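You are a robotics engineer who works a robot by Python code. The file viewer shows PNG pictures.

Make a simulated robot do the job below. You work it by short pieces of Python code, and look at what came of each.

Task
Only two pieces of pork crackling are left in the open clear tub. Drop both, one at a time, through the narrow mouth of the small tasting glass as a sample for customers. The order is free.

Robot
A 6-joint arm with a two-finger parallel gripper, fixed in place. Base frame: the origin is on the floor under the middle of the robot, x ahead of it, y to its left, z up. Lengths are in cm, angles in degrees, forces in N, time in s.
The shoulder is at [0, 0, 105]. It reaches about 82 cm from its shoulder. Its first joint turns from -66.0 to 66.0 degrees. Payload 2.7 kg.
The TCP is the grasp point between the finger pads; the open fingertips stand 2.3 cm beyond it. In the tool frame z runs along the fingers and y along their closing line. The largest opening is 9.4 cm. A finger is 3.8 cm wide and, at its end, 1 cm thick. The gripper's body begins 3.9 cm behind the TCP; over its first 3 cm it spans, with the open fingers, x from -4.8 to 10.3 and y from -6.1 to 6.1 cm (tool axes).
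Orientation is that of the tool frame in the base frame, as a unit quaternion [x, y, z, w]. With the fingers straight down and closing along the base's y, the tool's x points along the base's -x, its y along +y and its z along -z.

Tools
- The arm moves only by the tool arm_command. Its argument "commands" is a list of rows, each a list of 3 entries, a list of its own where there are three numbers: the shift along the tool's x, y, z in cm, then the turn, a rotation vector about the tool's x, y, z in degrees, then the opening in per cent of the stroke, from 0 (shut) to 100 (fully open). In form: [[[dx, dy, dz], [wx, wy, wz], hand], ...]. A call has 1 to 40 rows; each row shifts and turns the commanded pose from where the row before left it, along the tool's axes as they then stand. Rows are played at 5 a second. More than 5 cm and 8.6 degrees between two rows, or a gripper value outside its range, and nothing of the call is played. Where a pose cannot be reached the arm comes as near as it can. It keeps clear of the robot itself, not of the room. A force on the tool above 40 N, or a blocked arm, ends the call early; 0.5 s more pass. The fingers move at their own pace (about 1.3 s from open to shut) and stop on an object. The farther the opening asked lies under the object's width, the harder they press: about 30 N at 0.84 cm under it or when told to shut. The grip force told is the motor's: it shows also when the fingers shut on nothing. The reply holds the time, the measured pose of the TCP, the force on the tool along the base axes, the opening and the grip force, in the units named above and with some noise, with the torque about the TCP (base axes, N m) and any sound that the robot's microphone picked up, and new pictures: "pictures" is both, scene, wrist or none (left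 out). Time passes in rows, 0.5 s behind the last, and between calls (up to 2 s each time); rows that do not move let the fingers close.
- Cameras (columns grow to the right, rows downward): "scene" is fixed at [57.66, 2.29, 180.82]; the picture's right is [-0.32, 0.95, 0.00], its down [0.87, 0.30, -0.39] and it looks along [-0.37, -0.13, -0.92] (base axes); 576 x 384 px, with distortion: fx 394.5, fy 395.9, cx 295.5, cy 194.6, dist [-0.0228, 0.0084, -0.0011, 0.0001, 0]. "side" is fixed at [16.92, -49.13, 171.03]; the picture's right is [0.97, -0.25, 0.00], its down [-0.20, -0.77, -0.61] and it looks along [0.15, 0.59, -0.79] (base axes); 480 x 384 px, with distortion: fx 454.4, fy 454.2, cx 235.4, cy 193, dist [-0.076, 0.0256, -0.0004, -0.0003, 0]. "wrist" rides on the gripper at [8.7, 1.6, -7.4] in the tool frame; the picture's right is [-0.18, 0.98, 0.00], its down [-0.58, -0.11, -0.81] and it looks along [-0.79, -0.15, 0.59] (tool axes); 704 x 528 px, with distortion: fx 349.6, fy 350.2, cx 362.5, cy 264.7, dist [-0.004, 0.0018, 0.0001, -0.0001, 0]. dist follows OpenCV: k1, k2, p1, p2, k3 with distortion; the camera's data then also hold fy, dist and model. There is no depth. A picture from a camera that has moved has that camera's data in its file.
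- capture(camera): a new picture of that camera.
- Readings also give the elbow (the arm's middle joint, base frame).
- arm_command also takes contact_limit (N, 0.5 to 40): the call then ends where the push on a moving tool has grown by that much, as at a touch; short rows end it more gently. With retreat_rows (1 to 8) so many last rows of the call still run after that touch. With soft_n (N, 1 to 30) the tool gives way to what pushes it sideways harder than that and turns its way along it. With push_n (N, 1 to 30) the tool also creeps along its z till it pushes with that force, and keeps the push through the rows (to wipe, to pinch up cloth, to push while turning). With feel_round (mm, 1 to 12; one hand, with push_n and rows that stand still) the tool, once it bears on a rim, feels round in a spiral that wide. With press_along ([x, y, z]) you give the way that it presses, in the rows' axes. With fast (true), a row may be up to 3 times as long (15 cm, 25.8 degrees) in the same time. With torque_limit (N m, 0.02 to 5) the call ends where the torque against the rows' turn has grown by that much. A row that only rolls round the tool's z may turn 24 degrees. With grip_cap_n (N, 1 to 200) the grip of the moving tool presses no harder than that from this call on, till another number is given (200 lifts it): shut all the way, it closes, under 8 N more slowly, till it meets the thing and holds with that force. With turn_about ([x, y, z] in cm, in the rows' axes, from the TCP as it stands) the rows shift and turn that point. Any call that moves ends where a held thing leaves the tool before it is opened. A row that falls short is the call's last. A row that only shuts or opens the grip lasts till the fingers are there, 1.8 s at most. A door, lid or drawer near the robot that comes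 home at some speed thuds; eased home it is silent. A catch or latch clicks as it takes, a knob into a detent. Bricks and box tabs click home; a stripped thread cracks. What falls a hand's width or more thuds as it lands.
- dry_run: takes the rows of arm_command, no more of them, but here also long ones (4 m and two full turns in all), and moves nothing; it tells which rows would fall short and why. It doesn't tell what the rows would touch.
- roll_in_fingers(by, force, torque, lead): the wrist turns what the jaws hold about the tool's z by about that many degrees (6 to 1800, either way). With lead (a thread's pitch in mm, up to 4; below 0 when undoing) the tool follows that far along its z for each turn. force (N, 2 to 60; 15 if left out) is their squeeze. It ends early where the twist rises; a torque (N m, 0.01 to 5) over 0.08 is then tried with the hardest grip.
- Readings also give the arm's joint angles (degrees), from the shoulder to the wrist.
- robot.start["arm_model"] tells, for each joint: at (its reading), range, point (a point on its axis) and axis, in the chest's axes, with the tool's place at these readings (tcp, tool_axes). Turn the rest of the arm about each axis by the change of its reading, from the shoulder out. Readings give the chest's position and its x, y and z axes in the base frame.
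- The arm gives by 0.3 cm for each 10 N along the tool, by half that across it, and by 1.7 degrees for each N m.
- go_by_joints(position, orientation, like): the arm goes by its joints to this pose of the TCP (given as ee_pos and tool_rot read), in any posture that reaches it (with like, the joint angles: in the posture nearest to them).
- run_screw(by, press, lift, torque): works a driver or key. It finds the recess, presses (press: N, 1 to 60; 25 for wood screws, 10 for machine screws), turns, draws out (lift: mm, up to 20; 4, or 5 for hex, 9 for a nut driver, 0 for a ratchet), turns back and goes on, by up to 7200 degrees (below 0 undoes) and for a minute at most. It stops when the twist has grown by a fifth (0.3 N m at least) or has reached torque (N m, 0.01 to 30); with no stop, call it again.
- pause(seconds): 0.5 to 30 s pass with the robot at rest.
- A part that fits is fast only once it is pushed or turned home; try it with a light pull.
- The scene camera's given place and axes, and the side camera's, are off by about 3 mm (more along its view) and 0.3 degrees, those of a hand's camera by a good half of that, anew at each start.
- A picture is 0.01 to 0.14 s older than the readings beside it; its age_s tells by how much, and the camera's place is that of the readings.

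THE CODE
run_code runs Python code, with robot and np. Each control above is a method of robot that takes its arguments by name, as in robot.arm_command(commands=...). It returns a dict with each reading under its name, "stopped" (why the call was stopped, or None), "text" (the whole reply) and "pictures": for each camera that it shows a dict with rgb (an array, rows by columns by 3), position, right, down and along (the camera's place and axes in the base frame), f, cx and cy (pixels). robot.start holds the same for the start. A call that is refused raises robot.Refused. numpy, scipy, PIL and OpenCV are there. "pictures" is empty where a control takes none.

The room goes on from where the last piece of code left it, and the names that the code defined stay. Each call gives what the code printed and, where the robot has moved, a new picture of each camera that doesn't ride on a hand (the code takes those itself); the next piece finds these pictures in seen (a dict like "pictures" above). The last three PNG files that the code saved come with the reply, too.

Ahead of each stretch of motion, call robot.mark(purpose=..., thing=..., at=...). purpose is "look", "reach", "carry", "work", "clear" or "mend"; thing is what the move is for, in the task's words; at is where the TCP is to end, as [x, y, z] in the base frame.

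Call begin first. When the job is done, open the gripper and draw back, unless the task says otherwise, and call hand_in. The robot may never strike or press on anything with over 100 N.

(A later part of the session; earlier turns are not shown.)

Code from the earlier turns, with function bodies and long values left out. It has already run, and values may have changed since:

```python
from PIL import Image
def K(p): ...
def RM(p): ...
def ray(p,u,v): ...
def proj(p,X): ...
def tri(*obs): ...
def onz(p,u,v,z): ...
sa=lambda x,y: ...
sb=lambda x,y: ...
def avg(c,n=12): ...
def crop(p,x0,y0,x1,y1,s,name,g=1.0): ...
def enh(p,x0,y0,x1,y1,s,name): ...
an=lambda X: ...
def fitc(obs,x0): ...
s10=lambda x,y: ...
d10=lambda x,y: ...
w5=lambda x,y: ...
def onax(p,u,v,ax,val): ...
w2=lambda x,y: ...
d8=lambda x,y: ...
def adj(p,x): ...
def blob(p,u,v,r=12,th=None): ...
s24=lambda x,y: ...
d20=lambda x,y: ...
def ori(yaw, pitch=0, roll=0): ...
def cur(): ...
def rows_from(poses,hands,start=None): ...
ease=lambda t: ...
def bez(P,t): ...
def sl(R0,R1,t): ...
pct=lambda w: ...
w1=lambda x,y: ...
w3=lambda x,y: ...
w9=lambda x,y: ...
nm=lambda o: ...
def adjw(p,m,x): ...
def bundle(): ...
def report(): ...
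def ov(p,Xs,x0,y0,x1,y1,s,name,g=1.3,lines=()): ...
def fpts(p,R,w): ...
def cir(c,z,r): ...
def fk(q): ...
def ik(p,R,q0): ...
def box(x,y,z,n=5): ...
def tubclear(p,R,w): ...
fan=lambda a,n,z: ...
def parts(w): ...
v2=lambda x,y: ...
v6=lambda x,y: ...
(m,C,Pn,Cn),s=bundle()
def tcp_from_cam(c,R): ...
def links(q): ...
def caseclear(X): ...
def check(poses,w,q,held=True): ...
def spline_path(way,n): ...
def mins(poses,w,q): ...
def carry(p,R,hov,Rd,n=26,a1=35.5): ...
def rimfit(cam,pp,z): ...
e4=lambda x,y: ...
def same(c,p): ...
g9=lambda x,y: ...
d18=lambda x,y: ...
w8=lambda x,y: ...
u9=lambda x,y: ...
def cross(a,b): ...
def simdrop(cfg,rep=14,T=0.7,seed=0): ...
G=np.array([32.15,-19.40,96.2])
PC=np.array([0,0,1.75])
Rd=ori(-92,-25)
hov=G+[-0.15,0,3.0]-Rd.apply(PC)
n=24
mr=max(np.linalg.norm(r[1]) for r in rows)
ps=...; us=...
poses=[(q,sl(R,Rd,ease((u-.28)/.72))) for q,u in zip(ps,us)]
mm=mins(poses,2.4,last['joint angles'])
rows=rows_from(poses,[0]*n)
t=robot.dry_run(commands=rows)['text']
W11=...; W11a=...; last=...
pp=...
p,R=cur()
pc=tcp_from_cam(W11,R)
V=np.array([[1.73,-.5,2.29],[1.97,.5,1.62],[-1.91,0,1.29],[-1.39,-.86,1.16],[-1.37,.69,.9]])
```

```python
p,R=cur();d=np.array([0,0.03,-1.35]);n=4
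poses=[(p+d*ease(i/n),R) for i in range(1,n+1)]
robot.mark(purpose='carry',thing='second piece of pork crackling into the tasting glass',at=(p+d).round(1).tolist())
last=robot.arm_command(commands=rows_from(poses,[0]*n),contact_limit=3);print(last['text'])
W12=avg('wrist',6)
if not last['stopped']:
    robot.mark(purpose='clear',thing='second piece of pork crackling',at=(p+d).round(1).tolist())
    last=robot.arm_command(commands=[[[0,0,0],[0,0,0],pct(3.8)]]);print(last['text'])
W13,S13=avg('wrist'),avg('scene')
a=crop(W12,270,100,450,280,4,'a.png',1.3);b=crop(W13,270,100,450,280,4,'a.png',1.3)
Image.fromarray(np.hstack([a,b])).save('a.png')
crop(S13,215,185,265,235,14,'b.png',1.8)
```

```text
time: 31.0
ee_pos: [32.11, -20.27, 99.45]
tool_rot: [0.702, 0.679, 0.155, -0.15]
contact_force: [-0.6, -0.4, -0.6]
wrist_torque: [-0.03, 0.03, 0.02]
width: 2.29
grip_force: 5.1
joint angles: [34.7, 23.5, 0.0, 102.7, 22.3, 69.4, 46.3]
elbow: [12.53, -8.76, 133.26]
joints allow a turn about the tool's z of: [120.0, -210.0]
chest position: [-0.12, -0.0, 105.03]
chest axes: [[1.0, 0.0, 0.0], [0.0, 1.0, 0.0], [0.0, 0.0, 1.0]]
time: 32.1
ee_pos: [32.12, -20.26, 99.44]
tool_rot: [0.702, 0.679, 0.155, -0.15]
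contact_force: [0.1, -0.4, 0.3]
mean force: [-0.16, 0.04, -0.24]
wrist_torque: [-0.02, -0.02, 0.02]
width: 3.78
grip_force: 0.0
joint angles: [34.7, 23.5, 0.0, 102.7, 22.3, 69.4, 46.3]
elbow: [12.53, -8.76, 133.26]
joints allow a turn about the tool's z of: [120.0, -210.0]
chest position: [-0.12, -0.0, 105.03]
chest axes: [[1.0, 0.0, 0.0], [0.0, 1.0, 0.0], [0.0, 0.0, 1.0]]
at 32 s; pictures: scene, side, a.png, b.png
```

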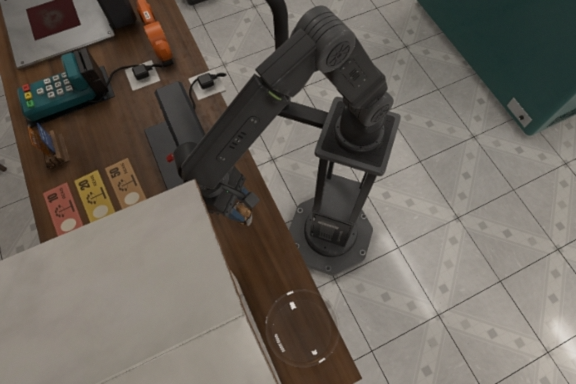

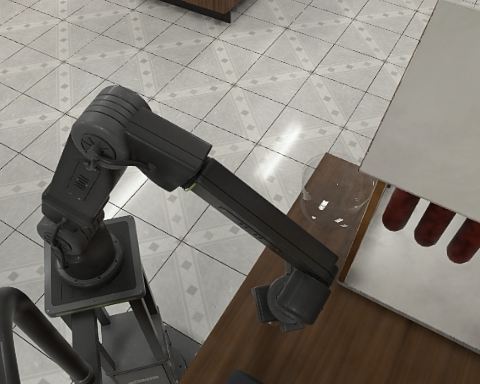

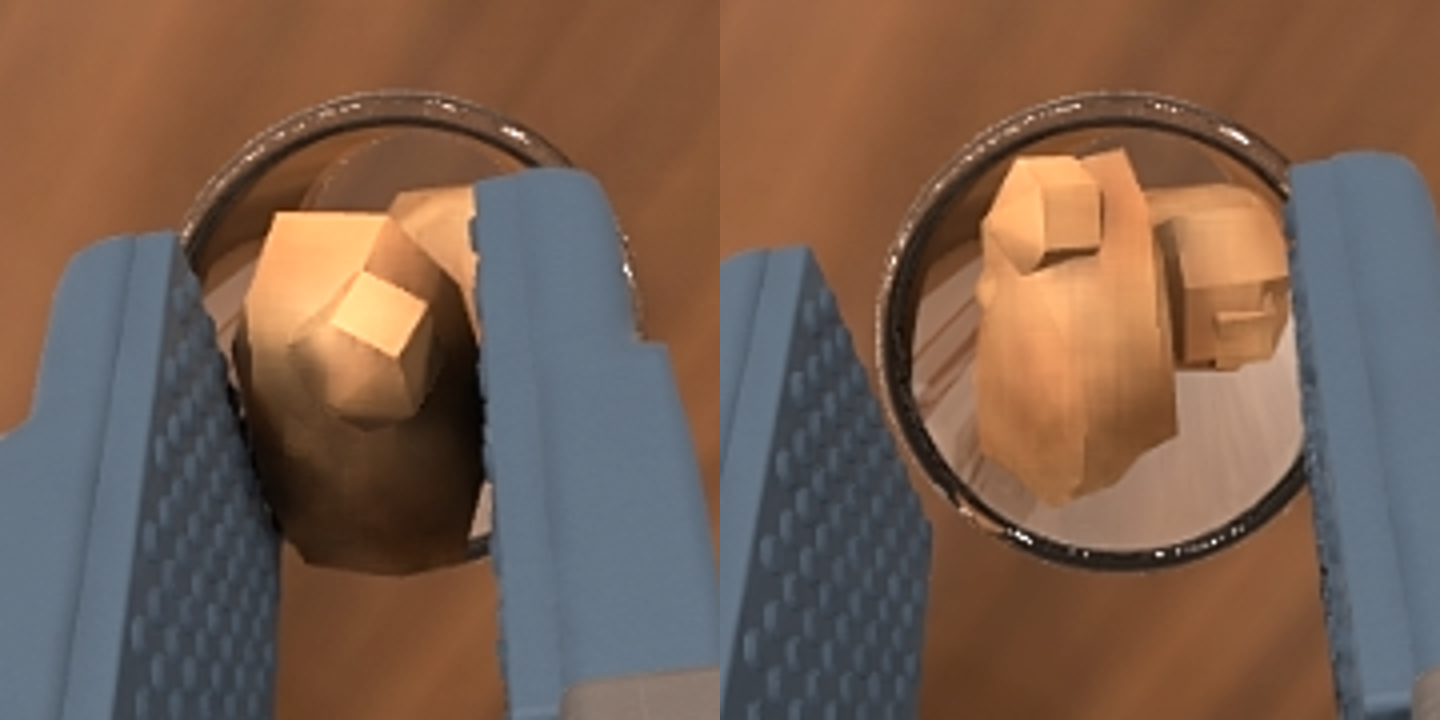

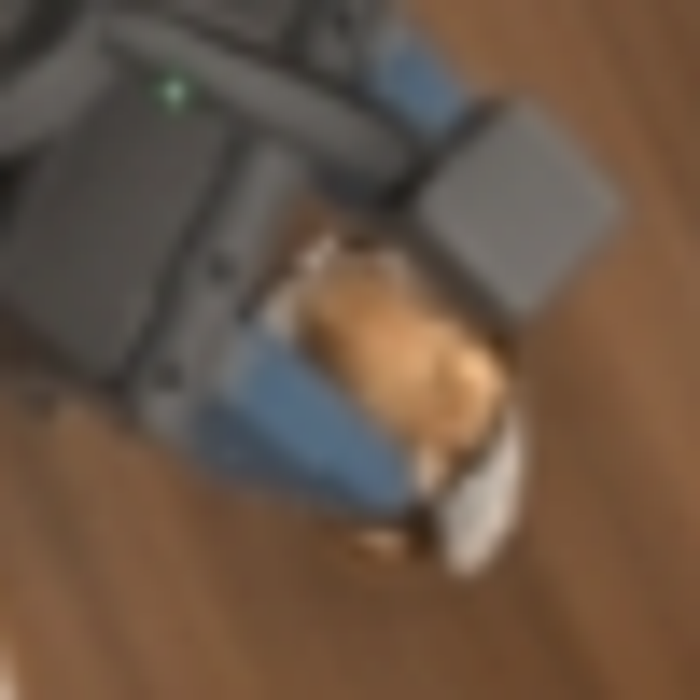

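```python
p,R=cur();end=fan(16,27.5,108);Re=ori(-85,0);n=10
poses=[(bez([p,p+[0,0,6],end],ease(i/n)),sl(R,Re,ease(i/n))) for i in range(1,n+1)]
mm=mins(poses,9.4,last['joint angles']);print(mm)
rows=rows_from(poses,[pct(3.8)+(100-pct(3.8))*np.clip((i-2)/6,0,1) for i in range(1,n+1)]);t=robot.dry_run(commands=rows)['text'];print(t)
if min(mm)>3 and 'every row' in t:
    robot.mark(purpose='clear',thing='tasting glass',at=end.round(1).tolist())
    last=robot.arm_command(commands=rows);print(last['text'])
    W14,S14,D14=avg('wrist'),avg('scene'),avg('side')
    W14a=adjw(W14,m,np.zeros(6));u,v=proj(W14a,G)[0].astype(int);print(u,v)
    ov(W14a,[],u-60,v-80,u+60,v+50,8,'a.png',1.3,[cir(G,G[2],2.35)])
    a=crop(S14,222,193,262,233,18,'b.png',1.8);b=crop(D14,255,285,295,325,18,'b.png',1.6)
    Image.fromarray(np.hstack([a,b])).save('b.png')
```

```text
[8.0, 7.9, 6.4, 4.9, 3.4, 4.3, 6.9, 7.6, 8.8, 9.4]
every row is in reach
time: 34.5
ee_pos: [30.57, -8.09, 108.09]
tool_rot: [0.675, 0.738, 0.001, 0.002]
contact_force: [0.2, -0.7, 0.0]
wrist_torque: [-0.03, 0.0, -0.03]
width: 9.42
grip_force: 0.0
joint angles: [5.9, -2.7, 0.0, 119.2, 0.0, 63.2, 78.8]
elbow: [1.36, -0.09, 136.87]
joints allow a turn about the tool's z of: [90.0, -250.0]
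chest position: [-0.12, -0.0, 105.03]
chest axes: [[1.0, 0.0, 0.0], [0.0, 1.0, 0.0], [0.0, 0.0, 1.0]]
394 216
at 35 s; pictures: scene, side, a.png, b.png
```

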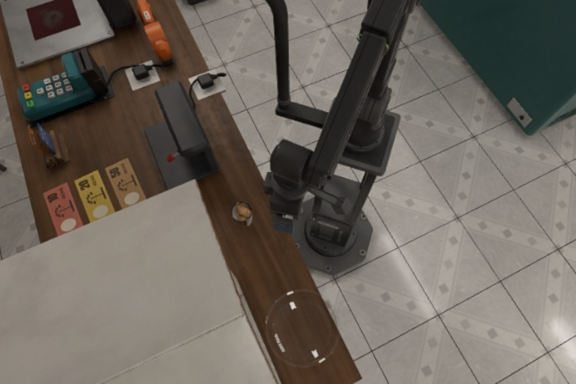

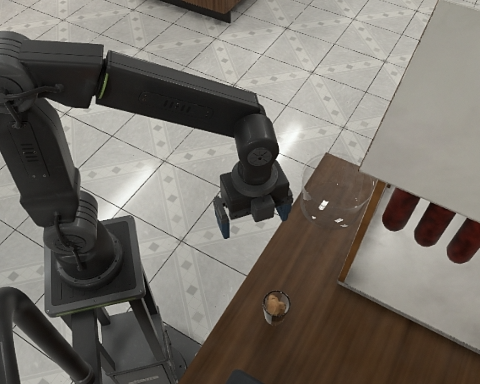

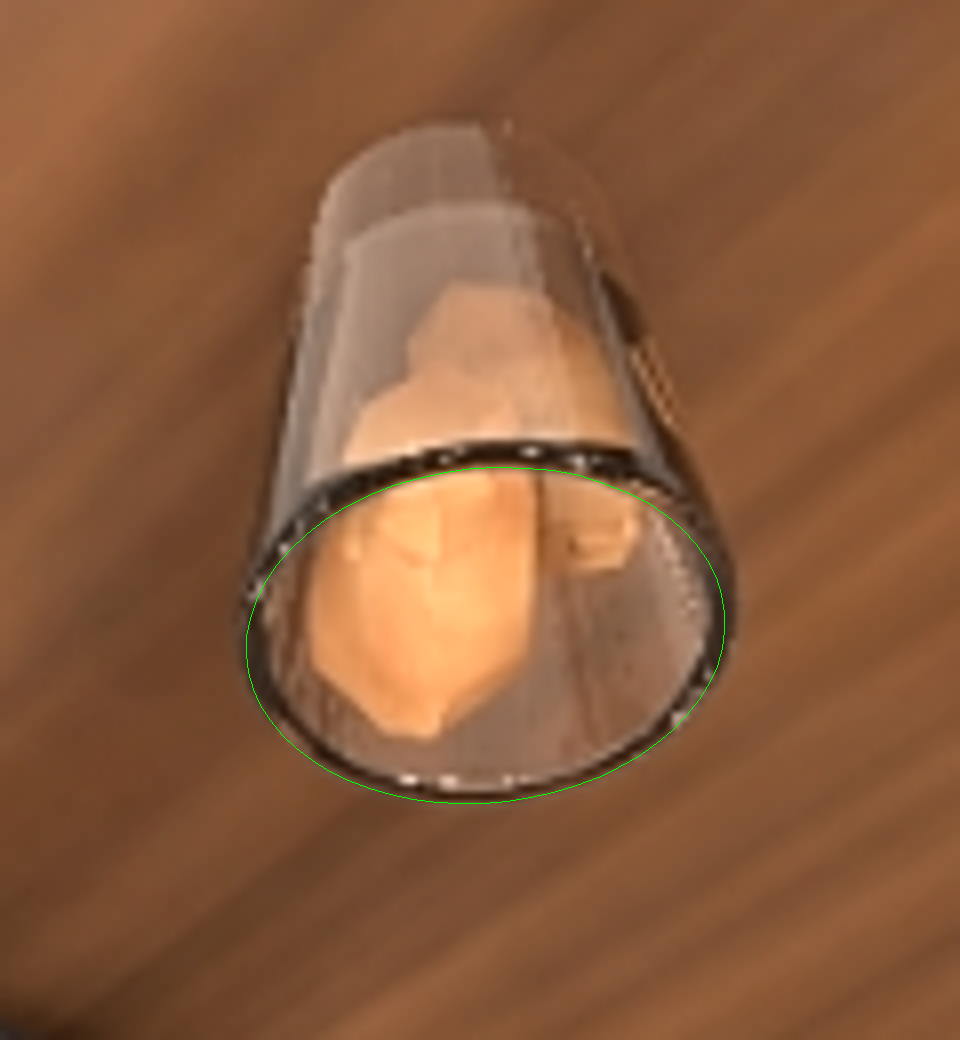

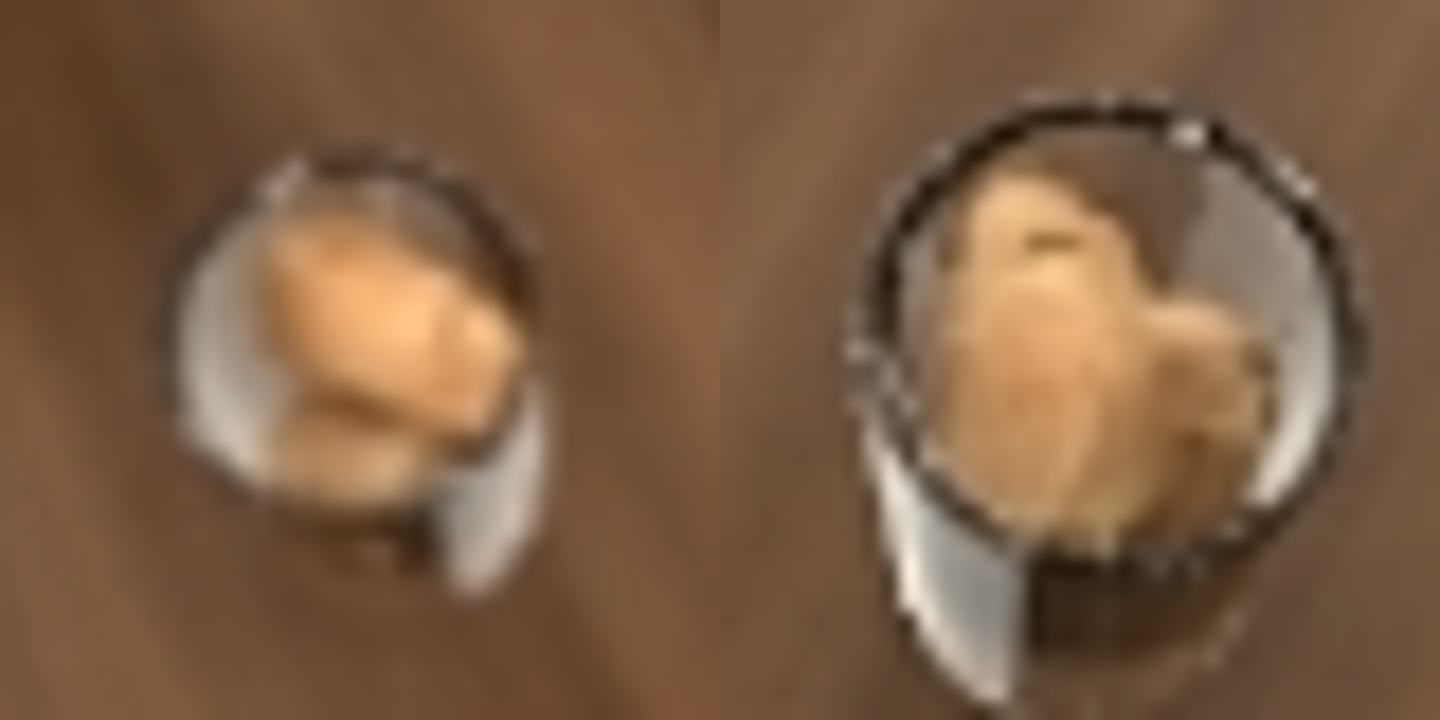

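```python
D14a=same('D',D14)
f8=lambda x,y:(W14a,u-60+x/8-.5,v-80+y/8-.5);e18=lambda x,y:(D14a,255+(x-720)/18-.5,285+y/18-.5)
print('upper piece',tri(f8(425,555),e18(1045,385)),'rim',tri(f8(490,622),e18(1115,338)))
```

```text
upper piece (array([ 31.58, -19.44,  94.81]), [0.05, 0.05]) rim (array([ 32.19, -19.51,  95.75]), [0.04, 0.04])
at 35 s; pictures: none, as the robot has not moved
```

Request:
hand_in()

```text
Handed in.
```

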